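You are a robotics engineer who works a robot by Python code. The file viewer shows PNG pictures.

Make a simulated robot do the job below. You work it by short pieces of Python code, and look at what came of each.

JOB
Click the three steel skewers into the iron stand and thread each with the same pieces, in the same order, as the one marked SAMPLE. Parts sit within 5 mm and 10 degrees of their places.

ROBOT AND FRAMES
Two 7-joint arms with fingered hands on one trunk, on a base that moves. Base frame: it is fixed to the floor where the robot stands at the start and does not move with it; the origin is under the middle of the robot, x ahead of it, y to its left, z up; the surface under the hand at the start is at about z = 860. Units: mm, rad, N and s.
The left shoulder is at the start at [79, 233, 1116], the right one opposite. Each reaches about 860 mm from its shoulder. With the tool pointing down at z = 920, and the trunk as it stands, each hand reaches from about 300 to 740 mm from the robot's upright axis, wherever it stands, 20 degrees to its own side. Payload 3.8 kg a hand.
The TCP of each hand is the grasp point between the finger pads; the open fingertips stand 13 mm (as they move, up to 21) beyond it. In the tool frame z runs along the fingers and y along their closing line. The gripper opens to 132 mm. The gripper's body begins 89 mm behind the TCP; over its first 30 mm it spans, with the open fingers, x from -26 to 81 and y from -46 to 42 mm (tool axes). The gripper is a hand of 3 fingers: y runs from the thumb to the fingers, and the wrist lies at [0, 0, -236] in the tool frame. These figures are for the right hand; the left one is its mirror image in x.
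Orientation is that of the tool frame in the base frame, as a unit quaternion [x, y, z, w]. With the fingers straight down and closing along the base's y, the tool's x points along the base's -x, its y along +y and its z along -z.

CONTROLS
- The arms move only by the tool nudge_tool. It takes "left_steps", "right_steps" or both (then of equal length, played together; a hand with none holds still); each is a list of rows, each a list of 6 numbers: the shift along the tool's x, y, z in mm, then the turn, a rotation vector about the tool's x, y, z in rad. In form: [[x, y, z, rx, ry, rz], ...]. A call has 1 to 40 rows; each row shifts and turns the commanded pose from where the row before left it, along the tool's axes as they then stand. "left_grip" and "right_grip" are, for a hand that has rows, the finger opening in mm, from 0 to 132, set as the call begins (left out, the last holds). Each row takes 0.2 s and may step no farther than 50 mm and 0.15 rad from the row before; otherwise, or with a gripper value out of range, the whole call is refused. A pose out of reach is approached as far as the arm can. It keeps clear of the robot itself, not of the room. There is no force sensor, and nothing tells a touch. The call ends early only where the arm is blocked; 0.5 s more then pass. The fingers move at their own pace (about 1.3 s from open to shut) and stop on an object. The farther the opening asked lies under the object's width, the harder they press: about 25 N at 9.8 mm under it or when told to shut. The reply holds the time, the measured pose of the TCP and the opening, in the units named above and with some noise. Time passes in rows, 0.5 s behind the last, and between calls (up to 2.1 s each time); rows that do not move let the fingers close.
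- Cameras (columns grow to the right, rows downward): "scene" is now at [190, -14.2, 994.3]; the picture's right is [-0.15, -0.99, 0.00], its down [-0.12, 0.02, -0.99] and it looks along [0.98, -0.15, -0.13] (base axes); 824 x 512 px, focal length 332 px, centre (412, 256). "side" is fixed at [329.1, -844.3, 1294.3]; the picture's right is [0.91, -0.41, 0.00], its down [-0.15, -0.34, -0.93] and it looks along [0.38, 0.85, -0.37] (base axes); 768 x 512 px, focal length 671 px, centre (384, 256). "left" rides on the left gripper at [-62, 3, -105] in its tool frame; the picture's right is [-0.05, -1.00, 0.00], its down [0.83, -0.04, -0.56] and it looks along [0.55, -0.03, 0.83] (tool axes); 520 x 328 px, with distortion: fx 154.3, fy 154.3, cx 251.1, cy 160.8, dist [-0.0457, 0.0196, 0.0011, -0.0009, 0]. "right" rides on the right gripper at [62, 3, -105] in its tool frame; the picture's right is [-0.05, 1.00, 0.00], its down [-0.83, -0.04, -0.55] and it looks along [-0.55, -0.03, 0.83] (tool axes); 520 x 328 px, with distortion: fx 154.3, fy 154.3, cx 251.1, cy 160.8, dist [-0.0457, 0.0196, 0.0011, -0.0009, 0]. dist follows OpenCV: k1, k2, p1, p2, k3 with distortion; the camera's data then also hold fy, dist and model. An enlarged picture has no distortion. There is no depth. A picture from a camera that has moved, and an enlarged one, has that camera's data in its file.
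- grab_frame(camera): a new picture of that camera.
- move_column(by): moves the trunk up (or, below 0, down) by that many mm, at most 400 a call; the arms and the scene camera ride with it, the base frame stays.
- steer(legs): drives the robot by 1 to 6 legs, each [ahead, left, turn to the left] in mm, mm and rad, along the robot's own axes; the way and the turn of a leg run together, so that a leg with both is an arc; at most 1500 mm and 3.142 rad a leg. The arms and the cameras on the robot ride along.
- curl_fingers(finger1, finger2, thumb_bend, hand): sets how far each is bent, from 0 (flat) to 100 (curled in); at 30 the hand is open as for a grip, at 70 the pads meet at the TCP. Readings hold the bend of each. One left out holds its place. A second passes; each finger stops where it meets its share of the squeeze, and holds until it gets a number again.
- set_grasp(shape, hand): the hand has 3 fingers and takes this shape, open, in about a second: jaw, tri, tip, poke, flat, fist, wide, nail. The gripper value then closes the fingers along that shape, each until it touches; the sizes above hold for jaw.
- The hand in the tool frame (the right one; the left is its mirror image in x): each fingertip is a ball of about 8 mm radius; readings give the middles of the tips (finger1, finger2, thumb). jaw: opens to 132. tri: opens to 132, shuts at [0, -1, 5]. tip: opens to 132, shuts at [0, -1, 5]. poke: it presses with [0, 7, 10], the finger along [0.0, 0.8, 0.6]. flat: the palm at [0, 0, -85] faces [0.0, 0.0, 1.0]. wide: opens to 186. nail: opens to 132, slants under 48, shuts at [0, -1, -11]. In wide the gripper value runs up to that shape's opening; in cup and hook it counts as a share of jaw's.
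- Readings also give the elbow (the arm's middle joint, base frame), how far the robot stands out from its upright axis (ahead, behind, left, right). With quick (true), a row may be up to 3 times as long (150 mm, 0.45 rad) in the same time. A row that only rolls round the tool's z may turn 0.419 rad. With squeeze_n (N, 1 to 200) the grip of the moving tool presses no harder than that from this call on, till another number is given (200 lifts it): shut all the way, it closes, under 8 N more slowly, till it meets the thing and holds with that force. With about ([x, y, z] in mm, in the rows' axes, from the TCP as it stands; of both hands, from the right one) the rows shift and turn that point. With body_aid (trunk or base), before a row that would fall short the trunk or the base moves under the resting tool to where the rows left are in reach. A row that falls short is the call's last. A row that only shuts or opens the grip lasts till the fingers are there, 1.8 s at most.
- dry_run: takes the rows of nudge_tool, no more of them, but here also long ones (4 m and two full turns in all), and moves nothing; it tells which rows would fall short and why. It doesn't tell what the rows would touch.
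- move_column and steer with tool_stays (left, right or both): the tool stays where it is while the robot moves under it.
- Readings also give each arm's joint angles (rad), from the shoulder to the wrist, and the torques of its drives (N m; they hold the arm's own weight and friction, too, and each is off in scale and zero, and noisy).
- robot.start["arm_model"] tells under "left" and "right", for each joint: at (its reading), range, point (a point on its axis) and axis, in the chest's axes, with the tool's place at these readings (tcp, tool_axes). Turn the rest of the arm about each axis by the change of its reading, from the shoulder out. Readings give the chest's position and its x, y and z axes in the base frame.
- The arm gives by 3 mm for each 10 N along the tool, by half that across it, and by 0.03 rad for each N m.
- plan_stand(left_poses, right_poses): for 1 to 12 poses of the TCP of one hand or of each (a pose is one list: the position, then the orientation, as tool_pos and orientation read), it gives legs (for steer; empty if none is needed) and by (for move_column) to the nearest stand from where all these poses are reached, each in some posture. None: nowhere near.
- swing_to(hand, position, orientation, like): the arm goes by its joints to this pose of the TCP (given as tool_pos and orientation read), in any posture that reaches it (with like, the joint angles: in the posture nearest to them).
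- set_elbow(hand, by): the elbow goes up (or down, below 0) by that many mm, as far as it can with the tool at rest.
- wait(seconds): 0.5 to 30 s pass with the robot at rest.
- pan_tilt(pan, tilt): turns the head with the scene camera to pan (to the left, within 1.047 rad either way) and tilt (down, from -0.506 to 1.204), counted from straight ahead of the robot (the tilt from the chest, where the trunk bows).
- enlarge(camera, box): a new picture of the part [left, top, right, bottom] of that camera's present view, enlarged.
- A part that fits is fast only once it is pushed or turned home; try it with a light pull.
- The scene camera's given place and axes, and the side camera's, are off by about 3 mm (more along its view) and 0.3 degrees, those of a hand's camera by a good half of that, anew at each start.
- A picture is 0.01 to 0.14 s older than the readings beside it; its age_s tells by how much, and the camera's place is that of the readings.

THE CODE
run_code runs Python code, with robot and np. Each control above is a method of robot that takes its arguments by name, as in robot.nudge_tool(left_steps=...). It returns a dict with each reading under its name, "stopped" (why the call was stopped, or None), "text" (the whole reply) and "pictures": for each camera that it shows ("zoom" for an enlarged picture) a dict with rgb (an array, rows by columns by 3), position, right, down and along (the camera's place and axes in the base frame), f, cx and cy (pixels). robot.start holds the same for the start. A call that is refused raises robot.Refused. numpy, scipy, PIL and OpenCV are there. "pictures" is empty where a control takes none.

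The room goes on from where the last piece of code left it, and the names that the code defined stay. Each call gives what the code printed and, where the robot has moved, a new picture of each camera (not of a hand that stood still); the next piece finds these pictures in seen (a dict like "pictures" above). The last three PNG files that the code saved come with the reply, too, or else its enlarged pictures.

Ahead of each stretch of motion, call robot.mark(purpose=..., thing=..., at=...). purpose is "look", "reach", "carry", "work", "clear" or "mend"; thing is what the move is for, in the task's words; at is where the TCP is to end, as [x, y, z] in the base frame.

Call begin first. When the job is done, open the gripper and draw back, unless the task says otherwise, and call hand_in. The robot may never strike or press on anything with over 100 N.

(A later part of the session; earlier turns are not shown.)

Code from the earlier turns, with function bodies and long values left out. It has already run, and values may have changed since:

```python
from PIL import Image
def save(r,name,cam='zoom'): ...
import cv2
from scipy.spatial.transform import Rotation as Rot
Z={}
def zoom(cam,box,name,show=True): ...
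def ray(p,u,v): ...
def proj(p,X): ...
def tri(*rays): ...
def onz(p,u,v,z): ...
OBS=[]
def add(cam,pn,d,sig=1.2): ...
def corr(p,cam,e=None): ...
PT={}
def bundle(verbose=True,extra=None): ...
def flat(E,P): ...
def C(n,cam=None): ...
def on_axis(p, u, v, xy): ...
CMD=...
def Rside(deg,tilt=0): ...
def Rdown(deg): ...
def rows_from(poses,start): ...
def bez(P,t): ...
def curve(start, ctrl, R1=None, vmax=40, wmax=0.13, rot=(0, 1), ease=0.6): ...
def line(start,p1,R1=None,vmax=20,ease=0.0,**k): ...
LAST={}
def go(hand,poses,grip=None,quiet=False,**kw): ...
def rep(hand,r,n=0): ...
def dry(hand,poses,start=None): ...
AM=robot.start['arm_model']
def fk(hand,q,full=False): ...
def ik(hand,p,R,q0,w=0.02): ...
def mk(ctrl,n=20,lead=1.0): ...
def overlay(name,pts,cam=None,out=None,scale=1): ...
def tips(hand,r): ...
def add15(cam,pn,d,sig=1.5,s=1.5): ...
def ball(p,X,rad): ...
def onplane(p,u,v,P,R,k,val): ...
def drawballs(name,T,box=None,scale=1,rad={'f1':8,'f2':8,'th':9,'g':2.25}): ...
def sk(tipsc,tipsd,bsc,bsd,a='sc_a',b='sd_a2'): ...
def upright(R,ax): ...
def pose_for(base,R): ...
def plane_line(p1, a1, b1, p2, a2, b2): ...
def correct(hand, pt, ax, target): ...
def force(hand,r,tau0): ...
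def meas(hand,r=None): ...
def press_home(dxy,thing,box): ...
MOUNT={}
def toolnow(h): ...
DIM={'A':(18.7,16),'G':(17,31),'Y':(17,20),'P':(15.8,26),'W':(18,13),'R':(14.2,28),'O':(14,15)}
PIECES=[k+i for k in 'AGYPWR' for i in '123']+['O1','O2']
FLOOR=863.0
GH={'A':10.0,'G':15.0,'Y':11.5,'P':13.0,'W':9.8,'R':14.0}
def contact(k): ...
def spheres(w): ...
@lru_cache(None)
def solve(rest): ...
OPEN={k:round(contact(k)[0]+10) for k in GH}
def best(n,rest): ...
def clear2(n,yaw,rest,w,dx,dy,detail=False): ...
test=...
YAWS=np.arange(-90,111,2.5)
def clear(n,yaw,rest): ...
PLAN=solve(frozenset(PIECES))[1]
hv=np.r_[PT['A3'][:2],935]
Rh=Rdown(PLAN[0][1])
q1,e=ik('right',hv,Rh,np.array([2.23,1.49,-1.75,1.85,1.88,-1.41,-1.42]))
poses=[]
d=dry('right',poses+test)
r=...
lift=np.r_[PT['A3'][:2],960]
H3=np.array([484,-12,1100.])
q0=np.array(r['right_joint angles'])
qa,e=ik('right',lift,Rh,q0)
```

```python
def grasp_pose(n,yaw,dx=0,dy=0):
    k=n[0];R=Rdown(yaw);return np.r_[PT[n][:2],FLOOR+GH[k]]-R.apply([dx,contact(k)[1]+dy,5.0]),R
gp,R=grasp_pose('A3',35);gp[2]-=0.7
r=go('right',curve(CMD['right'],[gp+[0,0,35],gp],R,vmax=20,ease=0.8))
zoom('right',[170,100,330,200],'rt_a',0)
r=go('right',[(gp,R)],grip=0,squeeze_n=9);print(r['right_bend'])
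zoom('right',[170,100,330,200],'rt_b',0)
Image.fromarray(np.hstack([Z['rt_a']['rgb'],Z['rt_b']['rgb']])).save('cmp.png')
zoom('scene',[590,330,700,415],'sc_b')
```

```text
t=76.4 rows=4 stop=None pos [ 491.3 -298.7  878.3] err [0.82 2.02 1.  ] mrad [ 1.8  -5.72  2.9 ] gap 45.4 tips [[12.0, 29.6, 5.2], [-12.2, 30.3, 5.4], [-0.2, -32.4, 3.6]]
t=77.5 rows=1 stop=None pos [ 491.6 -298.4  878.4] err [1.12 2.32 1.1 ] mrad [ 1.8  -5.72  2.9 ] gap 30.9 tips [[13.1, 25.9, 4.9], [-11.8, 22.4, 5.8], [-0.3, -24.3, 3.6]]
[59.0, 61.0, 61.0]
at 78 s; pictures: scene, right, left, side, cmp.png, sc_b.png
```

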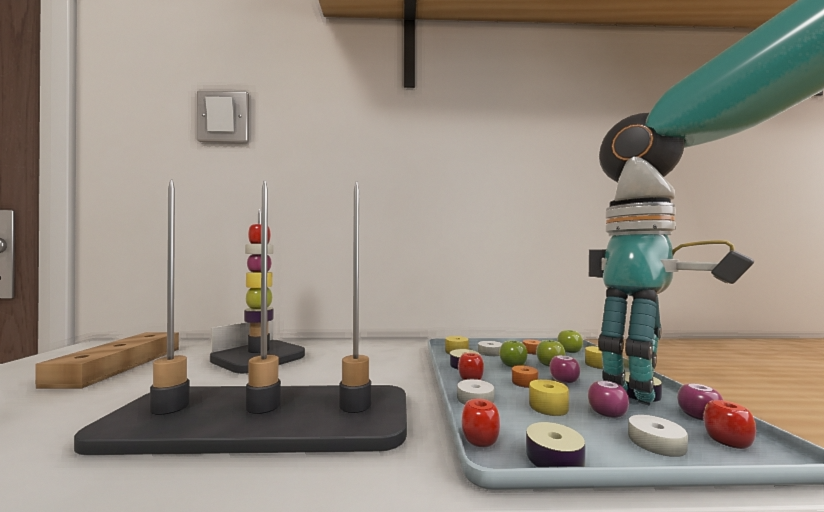

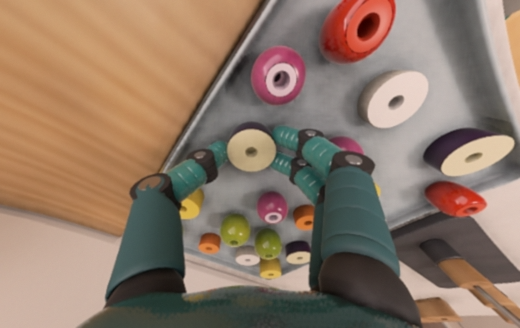

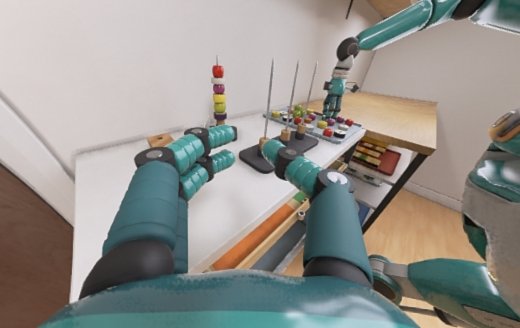

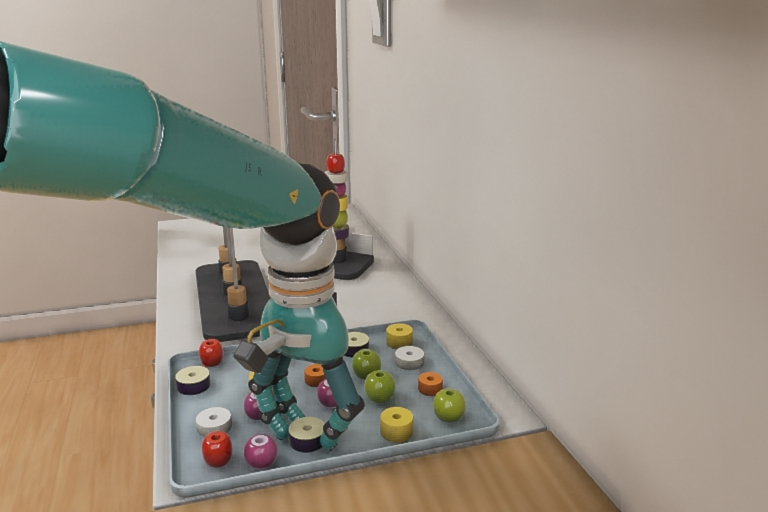

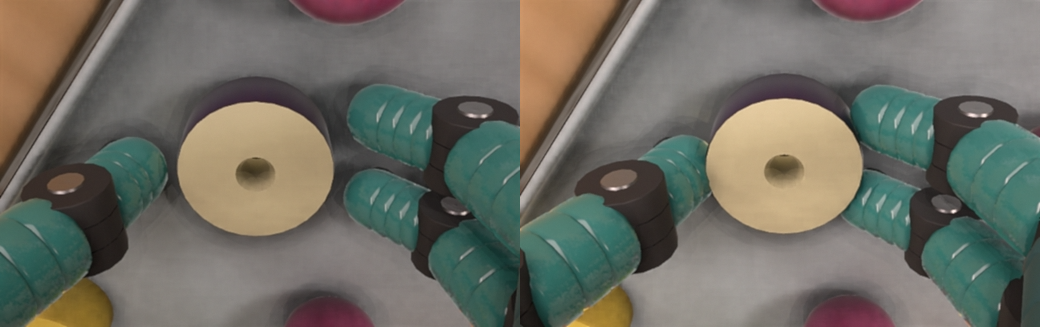

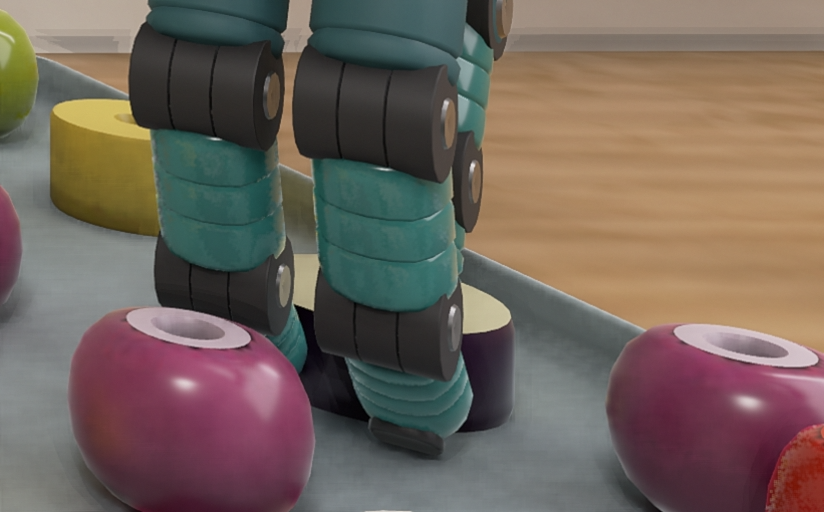

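```python
robot.mark(purpose='carry',thing='aubergine slice',at=[484.,-11.,993.])
r=go('right',line(CMD['right'],gp+[0,0,85],vmax=30,ease=0.5))
mid=np.array([470,-150,1090.]);Rt=Rdown(25)
r=robot.swing_to(hand='right',position=mid.tolist(),orientation=Rt.as_quat().tolist(),like=[2.5,1.17,-1.59,1.71,2.12,-1.66,-0.95]);LAST['r']=r
CMD['right']=(mid,Rt);rep('right',r);print(r['right_joint angles'],r['right_elbow'],r['chest position'])
zoom('right',[170,100,330,200],'rt_b')
print(dry('right',test[2:])['text'][:300])
```

```text
t=78.8 rows=4 stop=None pos [ 489.8 -299.6  962.4] err [-0.68  1.12  0.1 ] mrad [ 0.5  -8.23  2.9 ] gap 30.1 tips [[12.5, 25.6, 4.7], [-12.2, 22.3, 5.3], [-0.4, -21.8, 3.3]]
Traceback (most recent call last):
  File "code67", line 5, in <module>
    r=robot.swing_to(hand='right',position=mid.tolist(),orientation=Rt.as_quat().tolist(),like=[2.5,1.17,-1.59,1.71,2.12,-1.66,-0.95]);LAST['r']=r
Refused: it found no way there; nothing moved
at 79 s; pictures: scene, right, side
```

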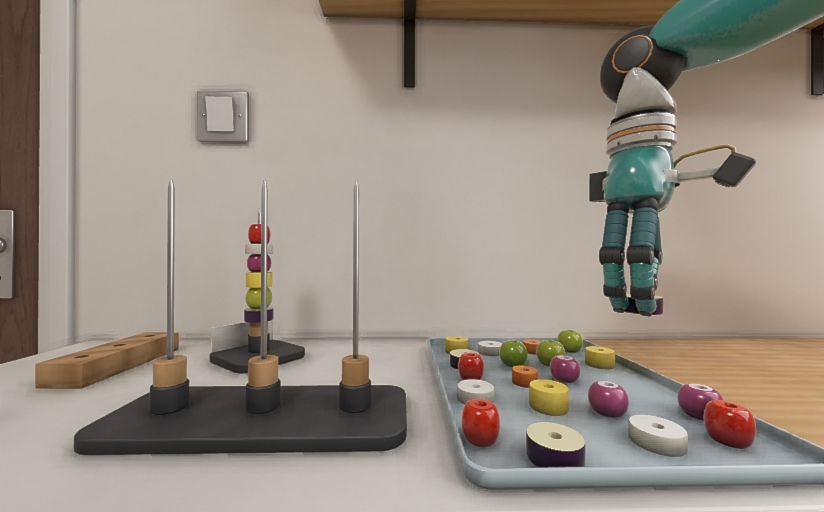

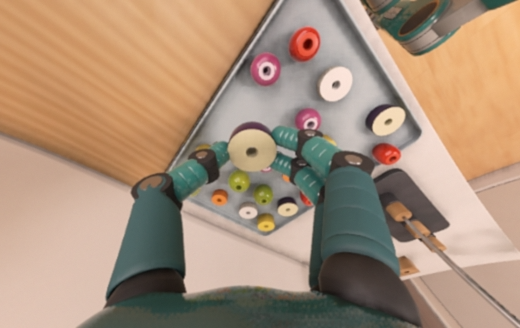

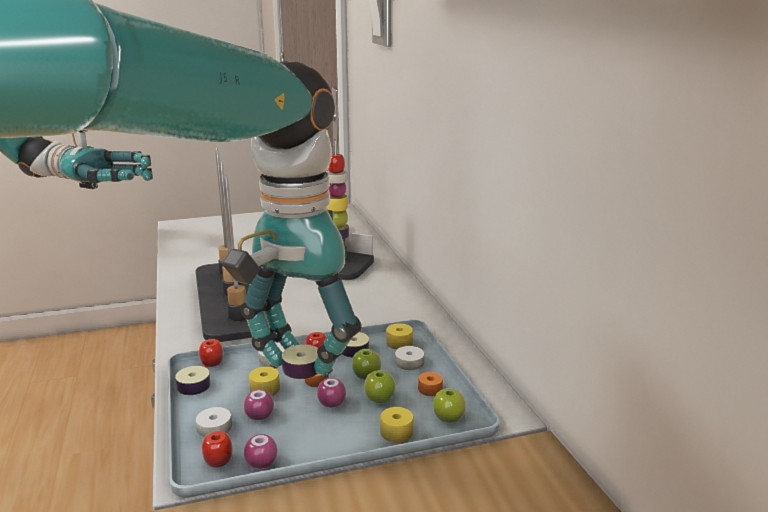

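```python
r=LAST['r'];qa=np.array(r['right_joint angles']);print(qa)
done=False
for tgt,seed in (([480,-260,1070.],[2.4,1.45,-1.6,1.8,2.0,-1.7,-1.2]),([480,-280,1030.],[2.0,1.5,-1.2,1.8,2.0,-1.8,-1.2]),([450,-320,1040.],[2.0,1.6,-1.2,1.8,2.0,-1.8,-1.2])):
    tgt=np.array(tgt);qb,e=ik('right',tgt,Rt,np.array(seed));print(qb,e)
    for s in np.linspace(0,1,7)[1:]:
        p,R,J,A=fk('right',qa+(qb-qa)*s,True);print('  ',p.round(),R[:,2],'elbow',J[3].round())
    try:
        r=robot.swing_to(hand='right',position=tgt.tolist(),orientation=Rt.as_quat().tolist(),like=qb.tolist());done=True;break
    except robot.Refused as ex: print('refused',ex)
if done:
    LAST['r']=r;CMD['right']=(tgt,Rt);rep('right',r);print(r['right_joint angles'],r['right_elbow'],r['chest position'])
    zoom('right',[170,100,330,200],'rt_b')
    print(dry('right',test[2:])['text'][:300])
```

```text
[-0.52  2.42  0.93  1.67  2.11 -1.31 -1.57]
[ 2.41  1.41 -1.59  1.74  2.03 -1.7  -1.17] 8.940690743509663e-08
   [ 477. -399. 1028.] [ 0.12 -0.03 -0.99] elbow [ 165. -484. 1276.]
   [ 454. -448. 1039.] [ 0.16  0.06 -0.98] elbow [ 123. -520. 1245.]
   [ 453. -435. 1018.] [ 0.15  0.21 -0.97] elbow [ 129. -541. 1198.]
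   [ 469. -375. 1008.] [ 0.07  0.29 -0.95] elbow [ 176. -538. 1172.]
   [ 481. -304. 1025.] [-0.01  0.23 -0.97] elbow [ 233. -508. 1191.]
   [ 480. -260. 1070.] [ 0. -0. -1.] elbow [ 263. -460. 1256.]
refused it found no way there; nothing moved
[ 2.02  1.45 -1.21  1.8   1.89 -1.76 -1.15] 1.354922382043987e-07
   [ 476. -393. 1022.] [ 0.1  -0.05 -0.99] elbow [ 171. -483. 1274.]
   [ 452. -445. 1034.] [ 0.14  0.   -0.99] elbow [ 130. -517. 1248.]
   [ 444. -447. 1016.] [ 0.13  0.11 -0.99] elbow [ 126. -540. 1203.]
   [ 456. -403.  998.] [ 0.07  0.19 -0.98] elbow [ 162. -543. 1167.]
   [ 472. -338. 1001.] [ 0.01  0.17 -0.99] elbow [ 219. -523. 1163.]
   [ 480. -280. 1030.] [ 0. -0. -1.] elbow [ 269. -482. 1200.]
refused it found no way there; nothing moved
[ 2.02  1.6  -1.19  1.88  1.93 -1.78 -1.21] 1.2558232994719403e-07
   [ 474. -385. 1022.] [ 0.09 -0.07 -0.99] elbow [ 174. -477. 1279.]
   [ 447. -437. 1042.] [ 0.12 -0.04 -0.99] elbow [ 130. -508. 1261.]
   [ 432. -446. 1032.] [ 0.12  0.05 -0.99] elbow [ 118. -532. 1224.]
   [ 434. -417. 1017.] [ 0.07  0.13 -0.99] elbow [ 140. -542. 1190.]
   [ 444. -367. 1018.] [ 0.02  0.12 -0.99] elbow [ 184. -533. 1180.]
   [ 450. -320. 1040.] [ 0. -0. -1.] elbow [ 228. -507. 1204.]
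refused it found no way there; nothing moved
at 79 s; pictures: scene, side
```

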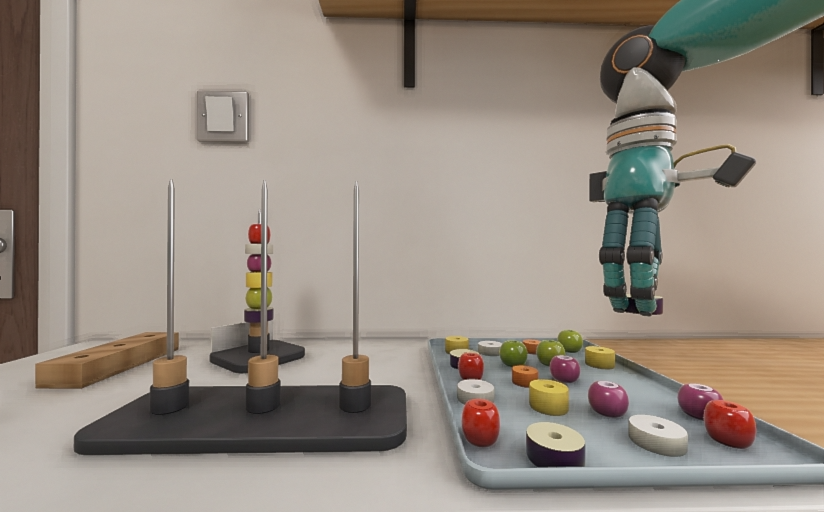

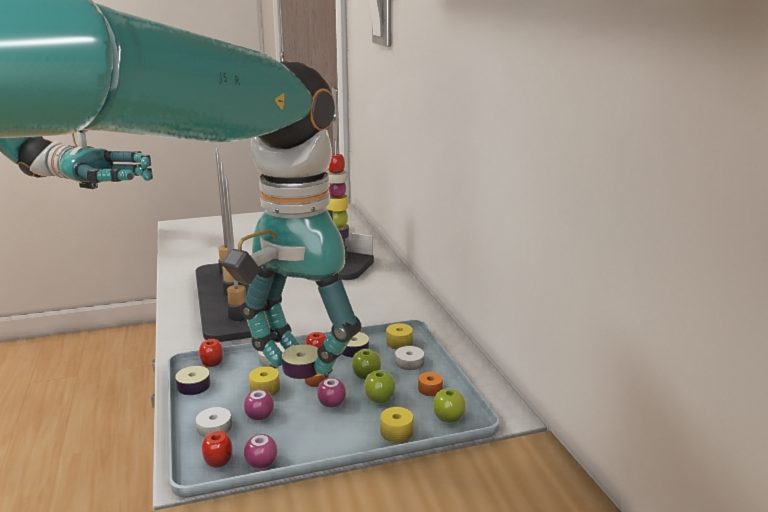

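```python
H3=np.array([484,-12,1100.]);ok=[]
for wx in(370,400,430):
  for wy in(-380,-420,-460):
    for wz in(990,1040):
        W=np.array([wx,wy,wz],float)
        pth=curve(CMD['right'],[W],Rdown(30),vmax=40,ease=0.3);pth+=curve(pth[-1],[W+[60,60,0],H3+[0,-150,20],H3],Rt,vmax=45,ease=0.3)
        t=dry('right',pth)['text'].split('\n')[0];print(W,len(pth),t[:110])
```

```text
[ 370. -380.  990.] 16 right hand would fall short: row 12, 13, 14, 15, 16 (row 12: joint 2 at its end (1 is at the shoulder); short 
[ 370. -380. 1040.] 16 right hand would fall short: row 12, 13, 14, 15, 16 (row 12: joint 2 at its end (1 is at the shoulder); short 
[ 370. -420.  990.] 17 right hand would fall short: row 13, 14, 15, 16, 17 (row 13: joint 2 at its end (1 is at the shoulder); short 
[ 370. -420. 1040.] 18 right hand would fall short: row 13, 14, 15, 16, 17, 18 (row 13: joint 2 at its end (1 is at the shoulder); sh
[ 370. -460.  990.] 19 right hand would fall short: row 14, 15, 16, 17, 18, 19 (row 14: joint 2 at its end (1 is at the shoulder); sh
[ 370. -460. 1040.] 20 right hand would fall short: row 15, 16, 17, 18, 19, 20 (row 15: joint 2 at its end (1 is at the shoulder); sh
[ 400. -380.  990.] 15 right hand would fall short: row 10, 11, 12, 13, 14, 15 (row 10: joint 2 at its end (1 is at the shoulder); sh
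[ 400. -380. 1040.] 14 right hand would fall short: row 10, 11, 12, 13, 14 (row 10: joint 2 at its end (1 is at the shoulder); short 
[ 400. -420.  990.] 17 right hand would fall short: row 12, 13, 14, 15, 16, 17 (row 12: joint 2 at its end (1 is at the shoulder); sh
[ 400. -420. 1040.] 16 right hand would fall short: row 12, 13, 14, 15, 16 (row 12: joint 2 at its end (1 is at the shoulder); short 
[ 400. -460.  990.] 19 right hand would fall short: row 14, 15, 16, 17, 18, 19 (row 14: joint 2 at its end (1 is at the shoulder); sh
[ 400. -460. 1040.] 18 right hand would fall short: row 14, 15, 16, 17, 18 (row 14: joint 2 at its end (1 is at the shoulder); short 
[ 430. -380.  990.] 14 right hand would fall short: row 9, 10, 11, 12, 13, 14 (row 9: joint 2 at its end (1 is at the shoulder); shor
[ 430. -380. 1040.] 14 right hand would fall short: row 9, 10, 11, 12, 13, 14 (row 9: joint 2 at its end (1 is at the shoulder); shor
[ 430. -420.  990.] 16 right hand would fall short: row 11, 12, 13, 14, 15, 16 (row 11: joint 2 at its end (1 is at the shoulder); sh
[ 430. -420. 1040.] 16 right hand would fall short: row 11, 12, 13, 14, 15, 16 (row 11: joint 2 at its end (1 is at the shoulder); sh
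[ 430. -460.  990.] 18 right hand would fall short: row 13, 14, 15, 16, 17, 18 (row 13: joint 2 at its end (1 is at the shoulder); sh
[ 430. -460. 1040.] 18 right hand would fall short: row 13, 14, 15, 16, 17, 18 (row 13: joint 2 at its end (1 is at the shoulder); sh
at 79 s; pictures: scene, side
```

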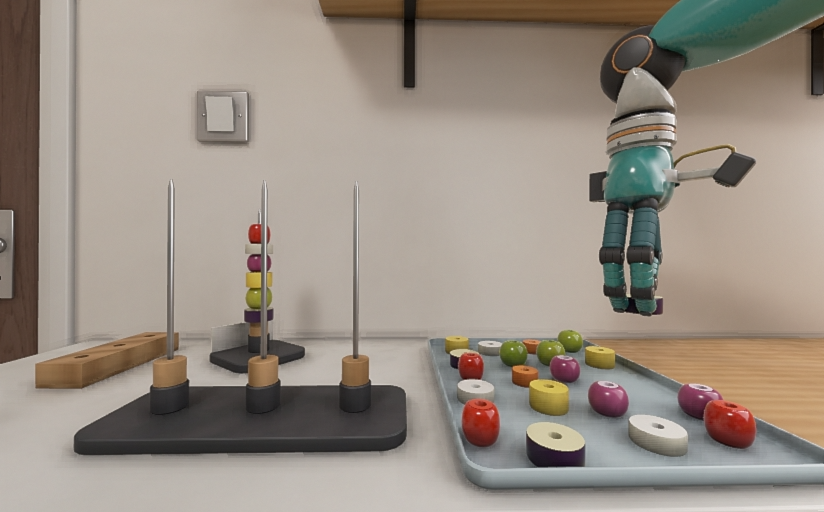

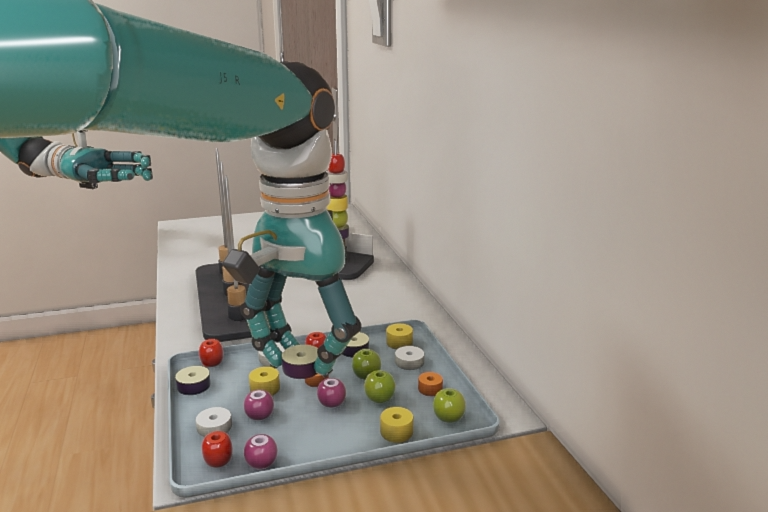

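```python
def selfmotion(p,R,q,steps=120):
    rg=np.array(AM['right']['range']);out=[];prev=None
    for i in range(steps):
        a,B,J,A=fk('right',q,True)
        Jm=np.array([np.r_[np.cross(A[k],(a-J[k])/1000),A[k]] for k in range(7)]).T
        n=np.linalg.svd(Jm)[2][-1]
        if prev is None:
            dz=fk('right',q+n*1e-3,True)[2][3][2]-J[3][2]
            if dz>0:n=-n
        elif n@prev<0:n=-n
        prev=n;q=q+0.06*n
        a,B=fk('right',q);q=q+np.linalg.pinv(Jm)@np.r_[(p-a)/1000,Rot.from_matrix(R.as_matrix()@B.T).as_rotvec()]
        if (q<rg[:,0]).any() or (q>rg[:,1]).any():break
        out.append((q.copy(),fk('right',q,True)[2][3]))
    return out
for W in([480,-300,1060],[440,-360,1040],[420,-380,1020],[400,-390,1000],[400,-420,1000],[430,-420,1000],[380,-350,1000],[400,-360,1060]):
    W=np.array(W,float);q=qa.copy()
    for s in np.linspace(0,1,8)[1:]: q,e=ik('right',CMD['right'][0]*(1-s)+W*s,Rdown(30),q)
    o=selfmotion(W,Rdown(30),q);print(W,'start',q[:3],len(o))
    print('    ',[(np.round(a[[0,1,5]],1).tolist(),int(b[2])) for a,b in o[::max(1,len(o)//6)]+o[-1:]])
```

```text
[ 480. -300. 1060.] start [-0.36  2.42  0.98] 24
     [([-0.4, 2.4, -1.6], 1279), ([-0.5, 2.4, -1.6], 1264), ([-0.6, 2.4, -1.7], 1250), ([-0.8, 2.4, -1.7], 1235), ([-0.9, 2.4, -1.8], 1221), ([-1.0, 2.4, -1.9], 1206), ([-1.1, 2.4, -1.9], 1193)]
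[ 440. -360. 1040.] start [-0.31  2.19  0.95] 22
     [([-0.3, 2.2, -1.6], 1250), ([-0.5, 2.2, -1.6], 1242), ([-0.6, 2.2, -1.7], 1235), ([-0.7, 2.2, -1.7], 1228), ([-0.8, 2.1, -1.7], 1221), ([-0.9, 2.1, -1.7], 1215), ([-1.0, 2.2, -1.8], 1208), ([-1.1, 2.2, -1.8], 1201), ([-1.1, 2.2, -1.8], 1201)]
[ 420. -380. 1020.] start [-0.3   2.08  0.94] 21
     [([-0.3, 2.1, -1.6], 1230), ([-0.5, 2.1, -1.6], 1225), ([-0.6, 2.1, -1.6], 1221), ([-0.7, 2.1, -1.7], 1216), ([-0.8, 2.1, -1.7], 1212), ([-0.9, 2.1, -1.7], 1208), ([-1.1, 2.1, -1.7], 1204), ([-1.1, 2.1, -1.7], 1201)]
[ 400. -390. 1000.] start [-0.31  1.99  0.94] 20
     [([-0.3, 2.0, -1.6], 1212), ([-0.5, 2.0, -1.6], 1210), ([-0.6, 2.0, -1.6], 1208), ([-0.7, 2.0, -1.6], 1207), ([-0.9, 2.0, -1.6], 1205), ([-1.0, 2.0, -1.6], 1204), ([-1.1, 2.0, -1.7], 1202), ([-1.1, 2.0, -1.7], 1201)]
[ 400. -420. 1000.] start [-0.31  1.94  0.94] 19
     [([-0.4, 1.9, -1.6], 1202), ([-0.5, 1.9, -1.6], 1202), ([-0.6, 1.9, -1.7], 1202), ([-0.7, 1.9, -1.7], 1202), ([-0.9, 1.9, -1.7], 1202), ([-1.0, 1.9, -1.7], 1202), ([-1.1, 1.9, -1.7], 1201), ([-1.1, 1.9, -1.7], 1201)]
[ 430. -420. 1000.] start [-0.35  2.04  0.91] 19
     [([-0.4, 2.0, -1.6], 1220), ([-0.5, 2.0, -1.6], 1216), ([-0.6, 2.0, -1.6], 1213), ([-0.8, 2.0, -1.6], 1209), ([-0.9, 2.0, -1.6], 1206), ([-1.0, 2.0, -1.7], 1203), ([-1.1, 2.0, -1.7], 1200), ([-1.1, 2.0, -1.7], 1200)]
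[ 380. -350. 1000.] start [-0.28  2.01  0.96] 20
     [([-0.3, 2.0, -1.6], 1218), ([-0.4, 2.0, -1.6], 1215), ([-0.6, 2.0, -1.6], 1212), ([-0.7, 2.0, -1.6], 1210), ([-0.8, 2.0, -1.6], 1208), ([-0.9, 2.0, -1.6], 1206), ([-1.1, 2.0, -1.6], 1204), ([-1.1, 2.0, -1.6], 1203)]
[ 400. -360. 1060.] start [-0.21  2.08  1.  ] 23
     [([-0.3, 2.1, -1.7], 1237), ([-0.4, 2.1, -1.7], 1232), ([-0.5, 2.1, -1.8], 1228), ([-0.6, 2.1, -1.8], 1224), ([-0.7, 2.1, -1.8], 1220), ([-0.9, 2.1, -1.8], 1216), ([-1.0, 2.1, -1.8], 1211), ([-1.1, 2.1, -1.8], 1207), ([-1.1, 2.1, -1.8], 1205)]
at 79 s; pictures: none, as the robot has not moved
```

```python
up=np.array([470,-320,1050.]);Ru=Rdown(30)
r=go('right',curve(CMD['right'],[CMD['right'][0]+[0,0,50],up],Ru,vmax=35,ease=0.5));qa=np.array(r['right_joint angles']);print(qa)
done=False
for tgt,seed in (([470,-170,1090.],[2.5,1.2,-1.6,1.7,2.1,-1.66,-0.95]),([480,-260,1080.],[2.4,1.45,-1.6,1.8,2.0,-1.7,-1.2]),([450,-320,1060.],[2.0,1.6,-1.2,1.8,2.0,-1.8,-1.2])):
    tgt=np.array(tgt);qb,e=ik('right',tgt,Rt,np.array(seed));print(qb,e)
    try:
        r=robot.swing_to(hand='right',position=tgt.tolist(),orientation=Rt.as_quat().tolist(),like=qb.tolist());done=True;break
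    except robot.Refused as ex: print('refused',ex)
if done:
    LAST['r']=r;CMD['right']=(tgt,Rt);rep('right',r);print(r['right_joint angles'],r['right_elbow'],r['chest position'])
    zoom('right',[170,100,330,200],'rt_b')
    print(dry('right',test[2:])['text'][:300])
```

```text
t=80.0 rows=4 stop=None pos [ 469.6 -319.1 1049.1] err [-0.4  0.9 -0.9] mrad [ 3.49 -5.28  4.69] gap 30.1 tips [[12.5, 25.6, 4.7], [-12.2, 22.3, 5.3], [-0.4, -21.8, 3.3]]
[-0.34  2.35  0.95  1.62  2.16 -1.55 -1.53]
[ 2.49  1.22 -1.6   1.73  2.11 -1.67 -0.99] 4.589937675888943e-08
refused it found no way there; nothing moved
[ 2.42  1.41 -1.59  1.72  2.04 -1.72 -1.18] 1.3237095613012106e-07
refused it found no way there; nothing moved
[ 2.05  1.58 -1.17  1.84  1.95 -1.83 -1.21] 7.796551641211128e-08
refused it found no way there; nothing moved
at 80 s; pictures: scene, right, left, side
```

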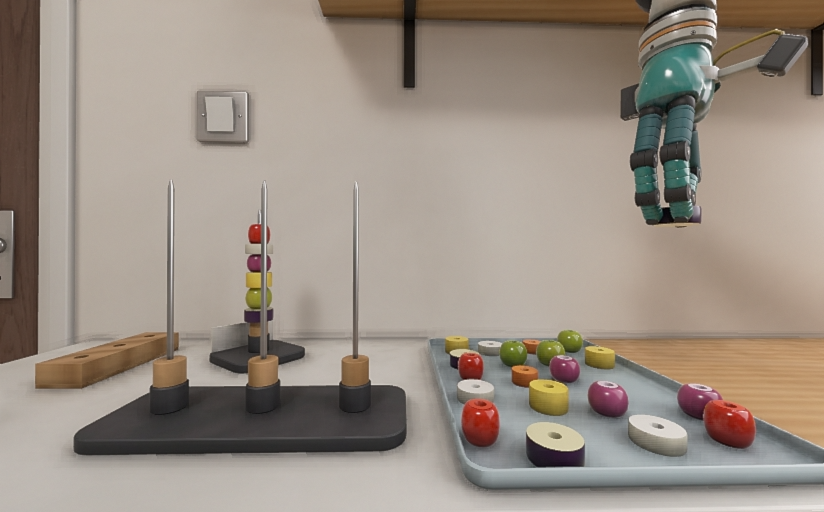

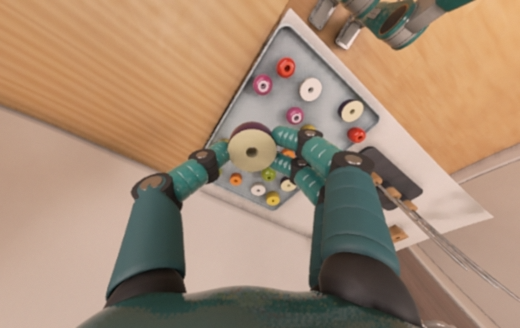

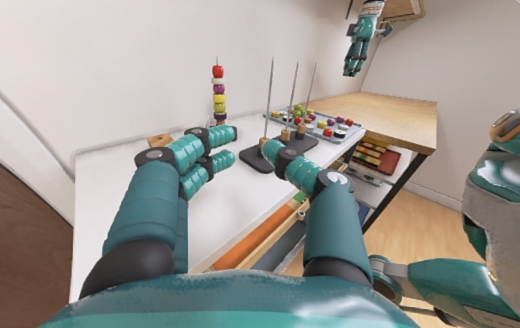

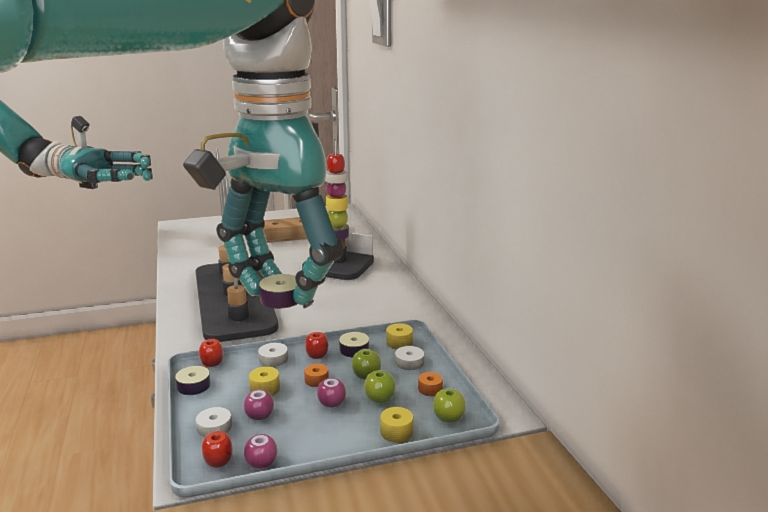

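```python
cands=[]
p0=CMD['right'][0]
for tgt in ([400,-400,1020],[420,-400,1050],[400,-360,1040],[440,-380,1050],[400,-440,1000],[380,-420,1050]):
  for s1 in(1.0,1.4,1.8,2.3):
    tgt=np.array(tgt,float);qb,e=ik('right',tgt,Ru,np.array([s1,1.7,0.7-s1,1.85,2.0,-1.75,-1.4]))
    if e>1e-3 or qb[1]>1.85: continue
    X=[fk('right',qa+(qb-qa)*s) for s in np.linspace(0,1,13)]
    dv=max(np.linalg.norm(x[0]-(p0+(tgt-p0)*s)) for x,s in zip(X,np.linspace(0,1,13)));tl=max(np.degrees(np.arccos(-x[1][2,2])) for x in X)
    cands.append((dv,tl,min(x[0][2] for x in X),tgt,qb))
cands.sort(key=lambda c:c[0])
for c in cands: print(round(c[0]),round(c[1]),round(c[2]),c[3],c[4])
```

```text
code72:9: RuntimeWarning: invalid value encountered in arccos
  dv=max(np.linalg.norm(x[0]-(p0+(tgt-p0)*s)) for x,s in zip(X,np.linspace(0,1,13)));tl=max(np.degrees(np.arccos(-x[1][2,2])) for x in X)
66 4 1000 [ 400. -440. 1000.] [ 0.64  1.7   0.18  1.87  1.79 -1.89 -1.58]
74 4 1020 [ 400. -400. 1020.] [ 1.06  1.8  -0.25  1.94  1.91 -1.82 -1.47]
92 3 1040 [ 400. -360. 1040.] [ 1.29  1.64 -0.32  1.98  1.91 -1.97 -1.29]
92 4 1040 [ 400. -360. 1040.] [ 1.52  1.75 -0.63  1.99  1.96 -1.86 -1.33]
95 5 1050 [ 420. -400. 1050.] [ 1.3   1.67 -0.34  1.83  1.85 -2.   -1.46]
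95 5 1050 [ 420. -400. 1050.] [ 1.51  1.76 -0.64  1.85  1.91 -1.9  -1.49]
101 5 1039 [ 400. -360. 1040.] [ 1.87  1.8  -1.04  2.01  1.98 -1.78 -1.36]
104 6 1048 [ 420. -400. 1050.] [ 1.86  1.8  -1.05  1.86  1.94 -1.82 -1.52]
110 5 1046 [ 440. -380. 1050.] [ 1.58  1.65 -0.67  1.81  1.86 -1.94 -1.43]
111 5 1047 [ 440. -380. 1050.] [ 1.48  1.6  -0.52  1.8   1.83 -2.   -1.41]
115 6 1044 [ 440. -380. 1050.] [ 1.88  1.71 -1.05  1.82  1.91 -1.84 -1.47]
115 6 1036 [ 400. -360. 1040.] [ 2.34  1.82 -1.56  2.02  1.98 -1.73 -1.39]
119 7 1044 [ 420. -400. 1050.] [ 2.33  1.82 -1.57  1.87  1.95 -1.77 -1.54]
124 8 1038 [ 440. -380. 1050.] [ 2.32  1.74 -1.57  1.83  1.95 -1.75 -1.5 ]
at 80 s; pictures: none, as the robot has not moved
```

```python
done=False
for i in(3,5,6,1,0):
    dv,tl,_,tgt,qb=cands[i]
    try:
        r=robot.swing_to(hand='right',position=[float(v) for v in tgt],orientation=[float(v) for v in Ru.as_quat()],like=[float(v) for v in qb]);done=True;break
    except robot.Refused as ex: print(i,'refused',ex)
if done:
    LAST['r']=r;CMD['right']=(tgt,Ru);rep('right',r);print(r['right_joint angles'],r['right_elbow'],r['chest position'])
    zoom('right',[170,100,330,200],'rt_b')
    print(dry('right',test[2:])['text'][:300])
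```

```text
3 refused it found no way there; nothing moved
5 refused it found no way there; nothing moved
6 refused it found no way there; nothing moved
1 refused it found no way there; nothing moved
t=82.6 rows=0 stop=None pos [ 400.5 -437.8  999.9] err [ 0.5  2.2 -0.1] mrad [-1.04  3.86  0.31] gap 30.1 tips [[12.5, 25.6, 4.7], [-12.2, 22.3, 5.3], [-0.4, -21.8, 3.3]]
[0.649, 1.691, 0.164, 1.871, 1.787, -1.901, -1.576] [144.4, -549.4, 1136.0] [33.6, -0.3, 1101.6]
every row is in reach
right fingertips at the last pose, as now bent (base frame): [[396.0, -122.0, 873.0], [418.0, -132.0, 873.0], [393.0, -171.0, 874.0]]
at 83 s; pictures: scene, right, left, side, rt_b.png
```

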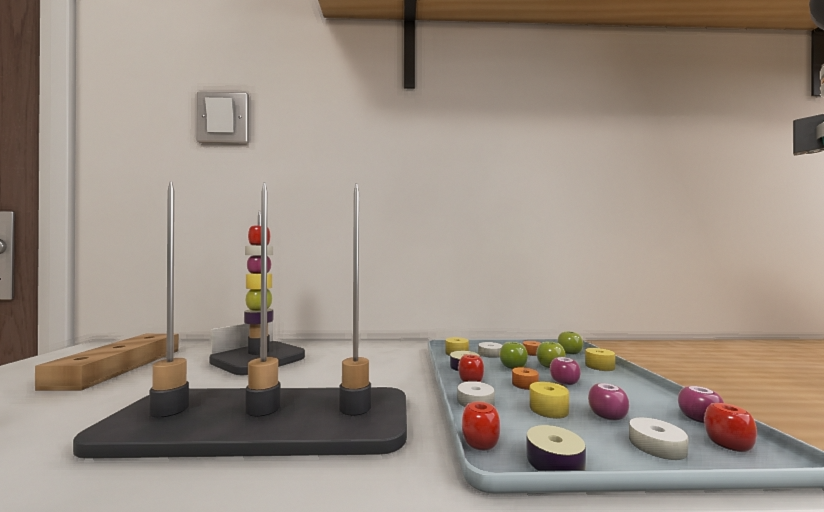

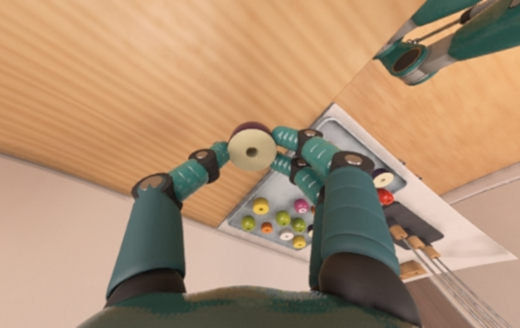

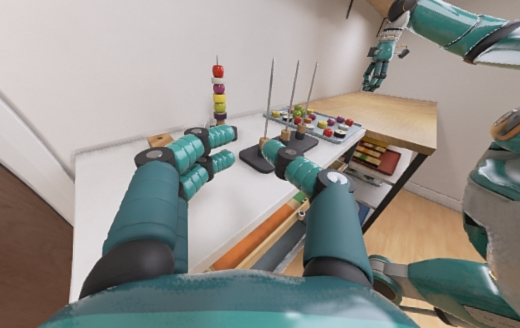

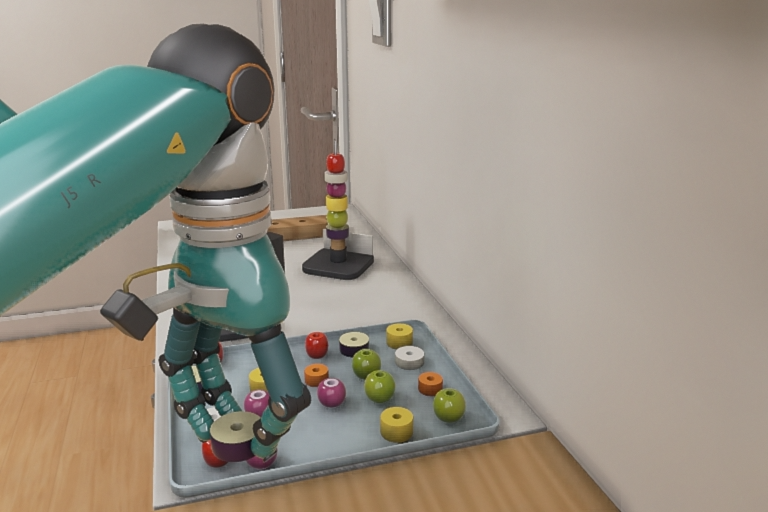

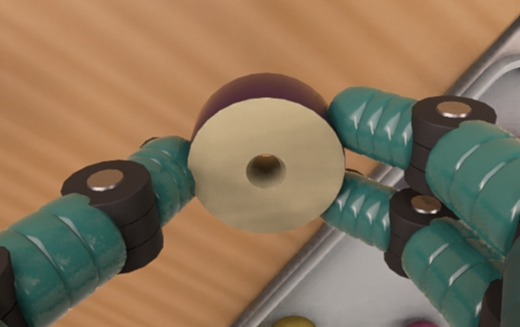

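```python
from scipy.ndimage import map_coordinates, gaussian_filter
def projN(p,X):
    d=X-p['position'];z=d@p['along'];return np.stack([p['cx']+p['f']*(d@p['right'])/z,p['cy']+p['f']*(d@p['down'])/z],-1)
def toolof(p,h='right'):
    Rc=np.array([p['right'],p['down'],p['along']]).T;R=Rot.from_matrix(Rc@MOUNT[h][1].T);return p['position']-R.apply(MOUNT[h][0]),R
def circ_score(im,p,P,R,c,rad,dr=0.5):
    t=np.linspace(0,2*np.pi,48,endpoint=False);e=np.stack([np.cos(t),np.sin(t),0*t],-1);v=[]
    for q in(rad-dr,rad+dr):
        uv=projN(p,P+R.apply(np.array(c)+q*e))-0.5
        v.append(np.stack([map_coordinates(im[...,k],[uv[:,1],uv[:,0]],order=1,mode='nearest') for k in range(3)],-1))
    return np.sqrt(np.linalg.norm(v[0]-v[1],axis=1)).mean()
def inhand(k,ztop,name='rt_b'):
    zoom('right',[170,100,330,200],name,0);P,R=toolof(Z[name]);p=C(name);im=gaussian_filter(p['rgb'].astype(float),(0.8,0.8,0))
    rads=[4.75]+([DIM[k][0]] if k in'AYW' else [])
    f=lambda x,y:sum(circ_score(im,p,P,R,[x,y,ztop],q) for q in rads)
    g=np.arange(-7,7.1,0.7);_,x,y=max((f(x,y+1.5),x,y+1.5) for x in g for y in g)
    g=np.arange(-.7,.71,0.14);sc,x,y=max((f(x+a,y+b),x+a,y+b) for a in g for b in g)
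    o=p['rgb'].copy();t=np.linspace(0,2*np.pi,24)
    for q in rads:
        for u,v in projN(p,P+R.apply(np.array([x,y,ztop])+q*np.stack([np.cos(t),np.sin(t),0*t],-1))): cv2.circle(o,(int(u),int(v)),1,(0,255,255),-1)
    Z[name+'_o']=o;print('hole in tool',round(x,2),round(y,2),round(ztop,1),'score',round(sc,1));return np.array([x,y,ztop])
HOLE=inhand('A',878.4-879.0)
TIP={i:PT['T%d'%i]-[0,0,1.2] for i in(1,2,3)};BIAS={i:np.zeros(3) for i in(1,2,3)}
def hover_pose(i,k,yaw,gap=10):
    R=Rdown(yaw);return TIP[i]+BIAS[i]+[0,0,gap]-R.apply(HOLE+[0,0,DIM[k][1]]),R
def check(i,hp):
    p=C('sc_tips');u,v=proj(corr(seen['scene'],'scene'),TIP[i]+[0,0,10])
    a=zoom('scene',[int(u)-55,int(v)-45,int(u)+55,int(v)+45],'sc_h',0)
    u,v=proj(corr(seen['side'],'side'),TIP[i]+[0,0,10])
    b=zoom('side',[int(u)-40,int(v)-36,int(u)+40,int(v)+36],'sd_h',0)
    out=[]
    for n in('sc_h','sd_h'):
        q=C(n);im=q['rgb'].copy()
        for dz in np.arange(2,60,3): 
            u,v=proj(q,PT['T%d'%i]+[0,0,dz]);cv2.circle(im,(int(round(u-.5)),int(round(v-.5))),1,(0,255,0),-1)
        w=im.shape[1]//2;out.append(im[:,w-250:w+250])
    Image.fromarray(np.hstack(out)).save('hov.png')
hp,Rh=hover_pose(3,'A',25)
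path=curve(CMD['right'],[[450,-330,1090],hp+[0,-110,15],hp],Rh,vmax=45,ease=0.7);path+=[path[-1]]
d=dry('right',path+[(hp-[0,0,105],Rh)]);print([q[0].round().tolist() for q in path],d['text'][:200])
if 'every row' in d['text']:
    r=go('right',path);print(r['right_joint angles'],r['right_elbow'],r['chest position'])
    HOLE2=inhand('A',HOLE[2]);Image.fromarray(Z['rt_b_o']).save('inh.png');check(3,hp)
```

```text
hole in tool -0.14 4.58 -0.6 score 16.6
[[405.0, -429.0, 1008.0], [412.0, -411.0, 1021.0], [421.0, -387.0, 1035.0], [431.0, -356.0, 1049.0], [441.0, -321.0, 1063.0], [450.0, -281.0, 1075.0], [459.0, -240.0, 1084.0], [467.0, -198.0, 1092.0], [474.0, -156.0, 1096.0], [479.0, -117.0, 1099.0], [483.0, -82.0, 1099.0], [485.0, -53.0, 1098.0], [486.0, -30.0, 1097.0], [486.0, -16.0, 1095.0], [486.0, -16.0, 1095.0]] every row is in reach
right fingertips at the last pose, as now bent (base frame): [[465.0, 2.0, 985.0], [488.0, 9.0, 985.0], [495.0, -36.0, 986.0]]
t=85.9 rows=15 stop=None pos [ 485.9  -15.3 1093.8] err [-0.16  0.31 -1.07] mrad [-1.95 -0.43 -0.73] gap 30.8 tips [[12.5, 25.6, 4.7], [-12.2, 22.3, 5.3], [-0.4, -21.8, 3.3]]
[2.363, 0.761, -1.306, 1.426, 1.988, -1.78, -0.764] [367.9, -279.5, 1255.7] [34.0, 0.4, 1101.7]
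hole in tool -0.14 5.0 -0.6 score 17.3
at 86 s; pictures: scene, right, left, side, inh.png, hov.png
```

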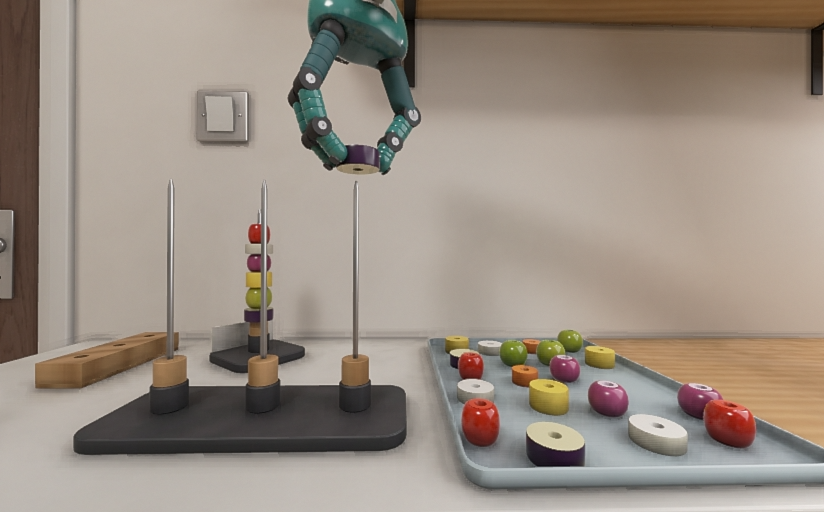

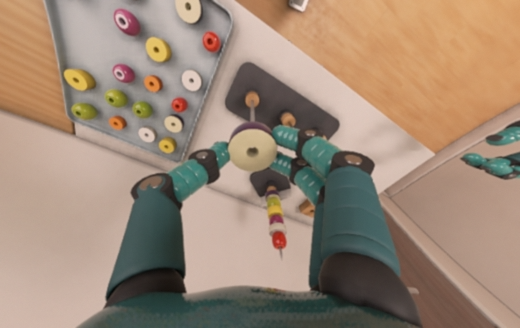

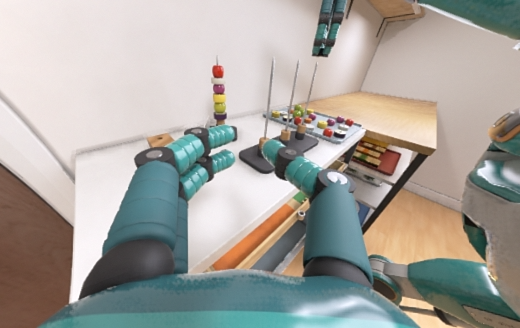

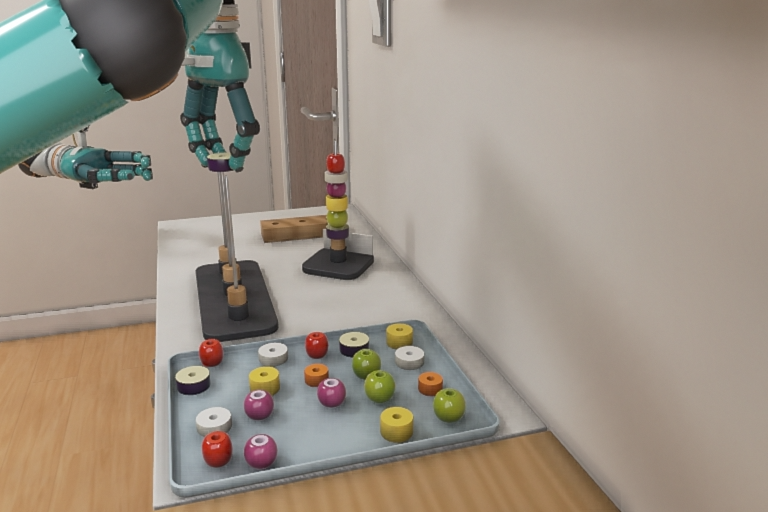

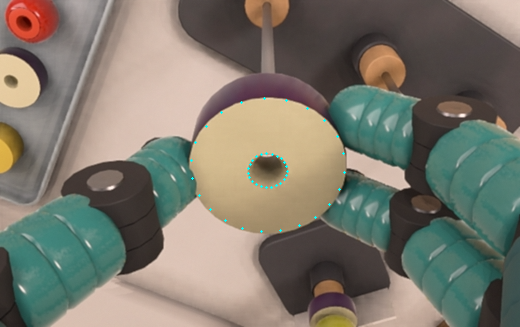

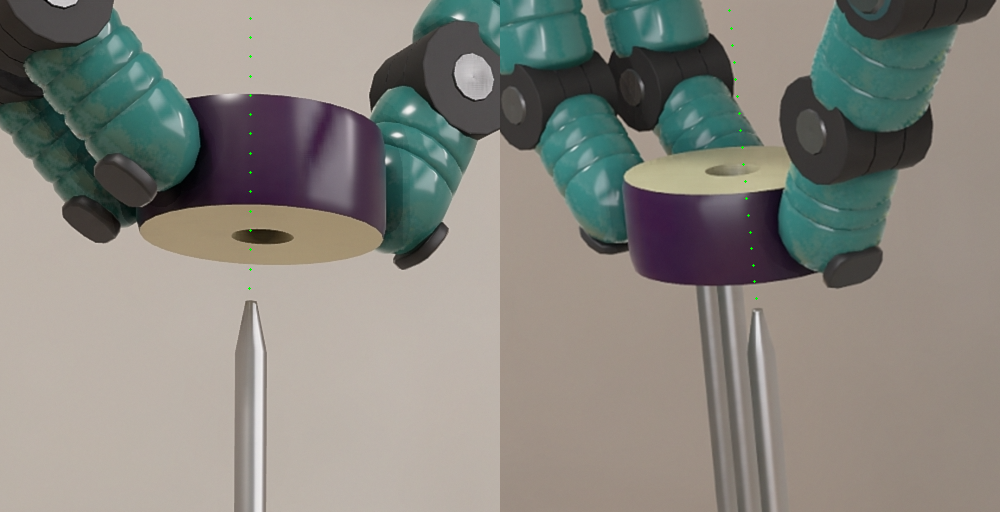

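```python
def hv2(sc,sd): return (sc[0]+412-250,sc[1]),(sd[0]-500+384-250,sd[1])
def offset(i,tip_sc,hole_sc,tip_sd,hole_sd):
    # horizontal offset of the hole from the skewer's line, from the two views in hov.png
    A=[];b=[]
    for n,t,h in(('sc_h',*[hv2(q,(0,0))[0] for q in(tip_sc,hole_sc)]),('sd_h',*[hv2((0,0),q)[1] for q in(tip_sd,hole_sd)])):
        q=C(n);T=PT['T%d'%i];o,d=ray(q,*h);nrm=np.array([d[1],-d[0]])/np.hypot(d[0],d[1])
        zt,lt=on_axis(q,*t,T);zh,lh=on_axis(q,*h,T);A.append(nrm);b.append(lh-lt);print(n,'tip z',zt,'lat',lt,'hole z',zh,'lat',lh)
    return np.linalg.solve(np.array(A),np.array(b))
off=offset(3,(250.5,300),(262.5,236),(757.5,309),(732,170));print(off)
pm,Rm=meas('right');true=Rm.inv().apply(np.r_[TIP[3][:2]+off,0]-np.r_[pm[:2],0]);print('true hole in tool',true,'seen',HOLE2)
HB=np.r_[(true-HOLE2)[:2],0]
STACK={}
z=914.3-1.2
for k in 'AGYPWR': STACK[k]=z;z+=DIM[k][1]
def thread(i,k,off,name):
    p,R=CMD['right'];xy=p[:2]-off
    zseat=STACK[k]+HOLE[2]+DIM[k][1]+1.0
    zend=max(992.0,zseat)
    robot.mark(purpose='work',thing=name,at=[float(xy[0]),float(xy[1]),float(zend)])
    a=np.r_[xy,p[2]-4];path=[(a,R)]+line((a,R),a-[0,0,16],vmax=8.1);path+=curve(path[-1],[np.r_[xy,zend]],vmax=22,ease=0.4)
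    return go('right',path)
r=thread(3,'A',off,'aubergine slice')
zoom('scene',[270,150,440,400],'sc_a');zoom('right',[170,100,330,220],'rt_a')
```

```text
sc_h tip z 1070.9 lat 0.09 hole z 1080.9 lat 1.9
sd_h tip z 1070.8 lat 0.05 hole z 1095.9 lat -2.09
[-2.51 -1.83]
true hole in tool [ 2.9   3.64 -0.01] seen [-0.14  5.   -0.6 ]
t=87.9 rows=8 stop=None pos [488.9 -13.8 991.6] err [ 0.33 -0.02 -0.4 ] mrad [-1.95 -0.43 -0.73] gap 30.4 tips [[12.5, 25.6, 4.7], [-12.3, 20.9, 4.6], [0.7, -21.6, 3.6]]
at 88 s; pictures: scene, right, left, side, sc_a.png, rt_a.png
```

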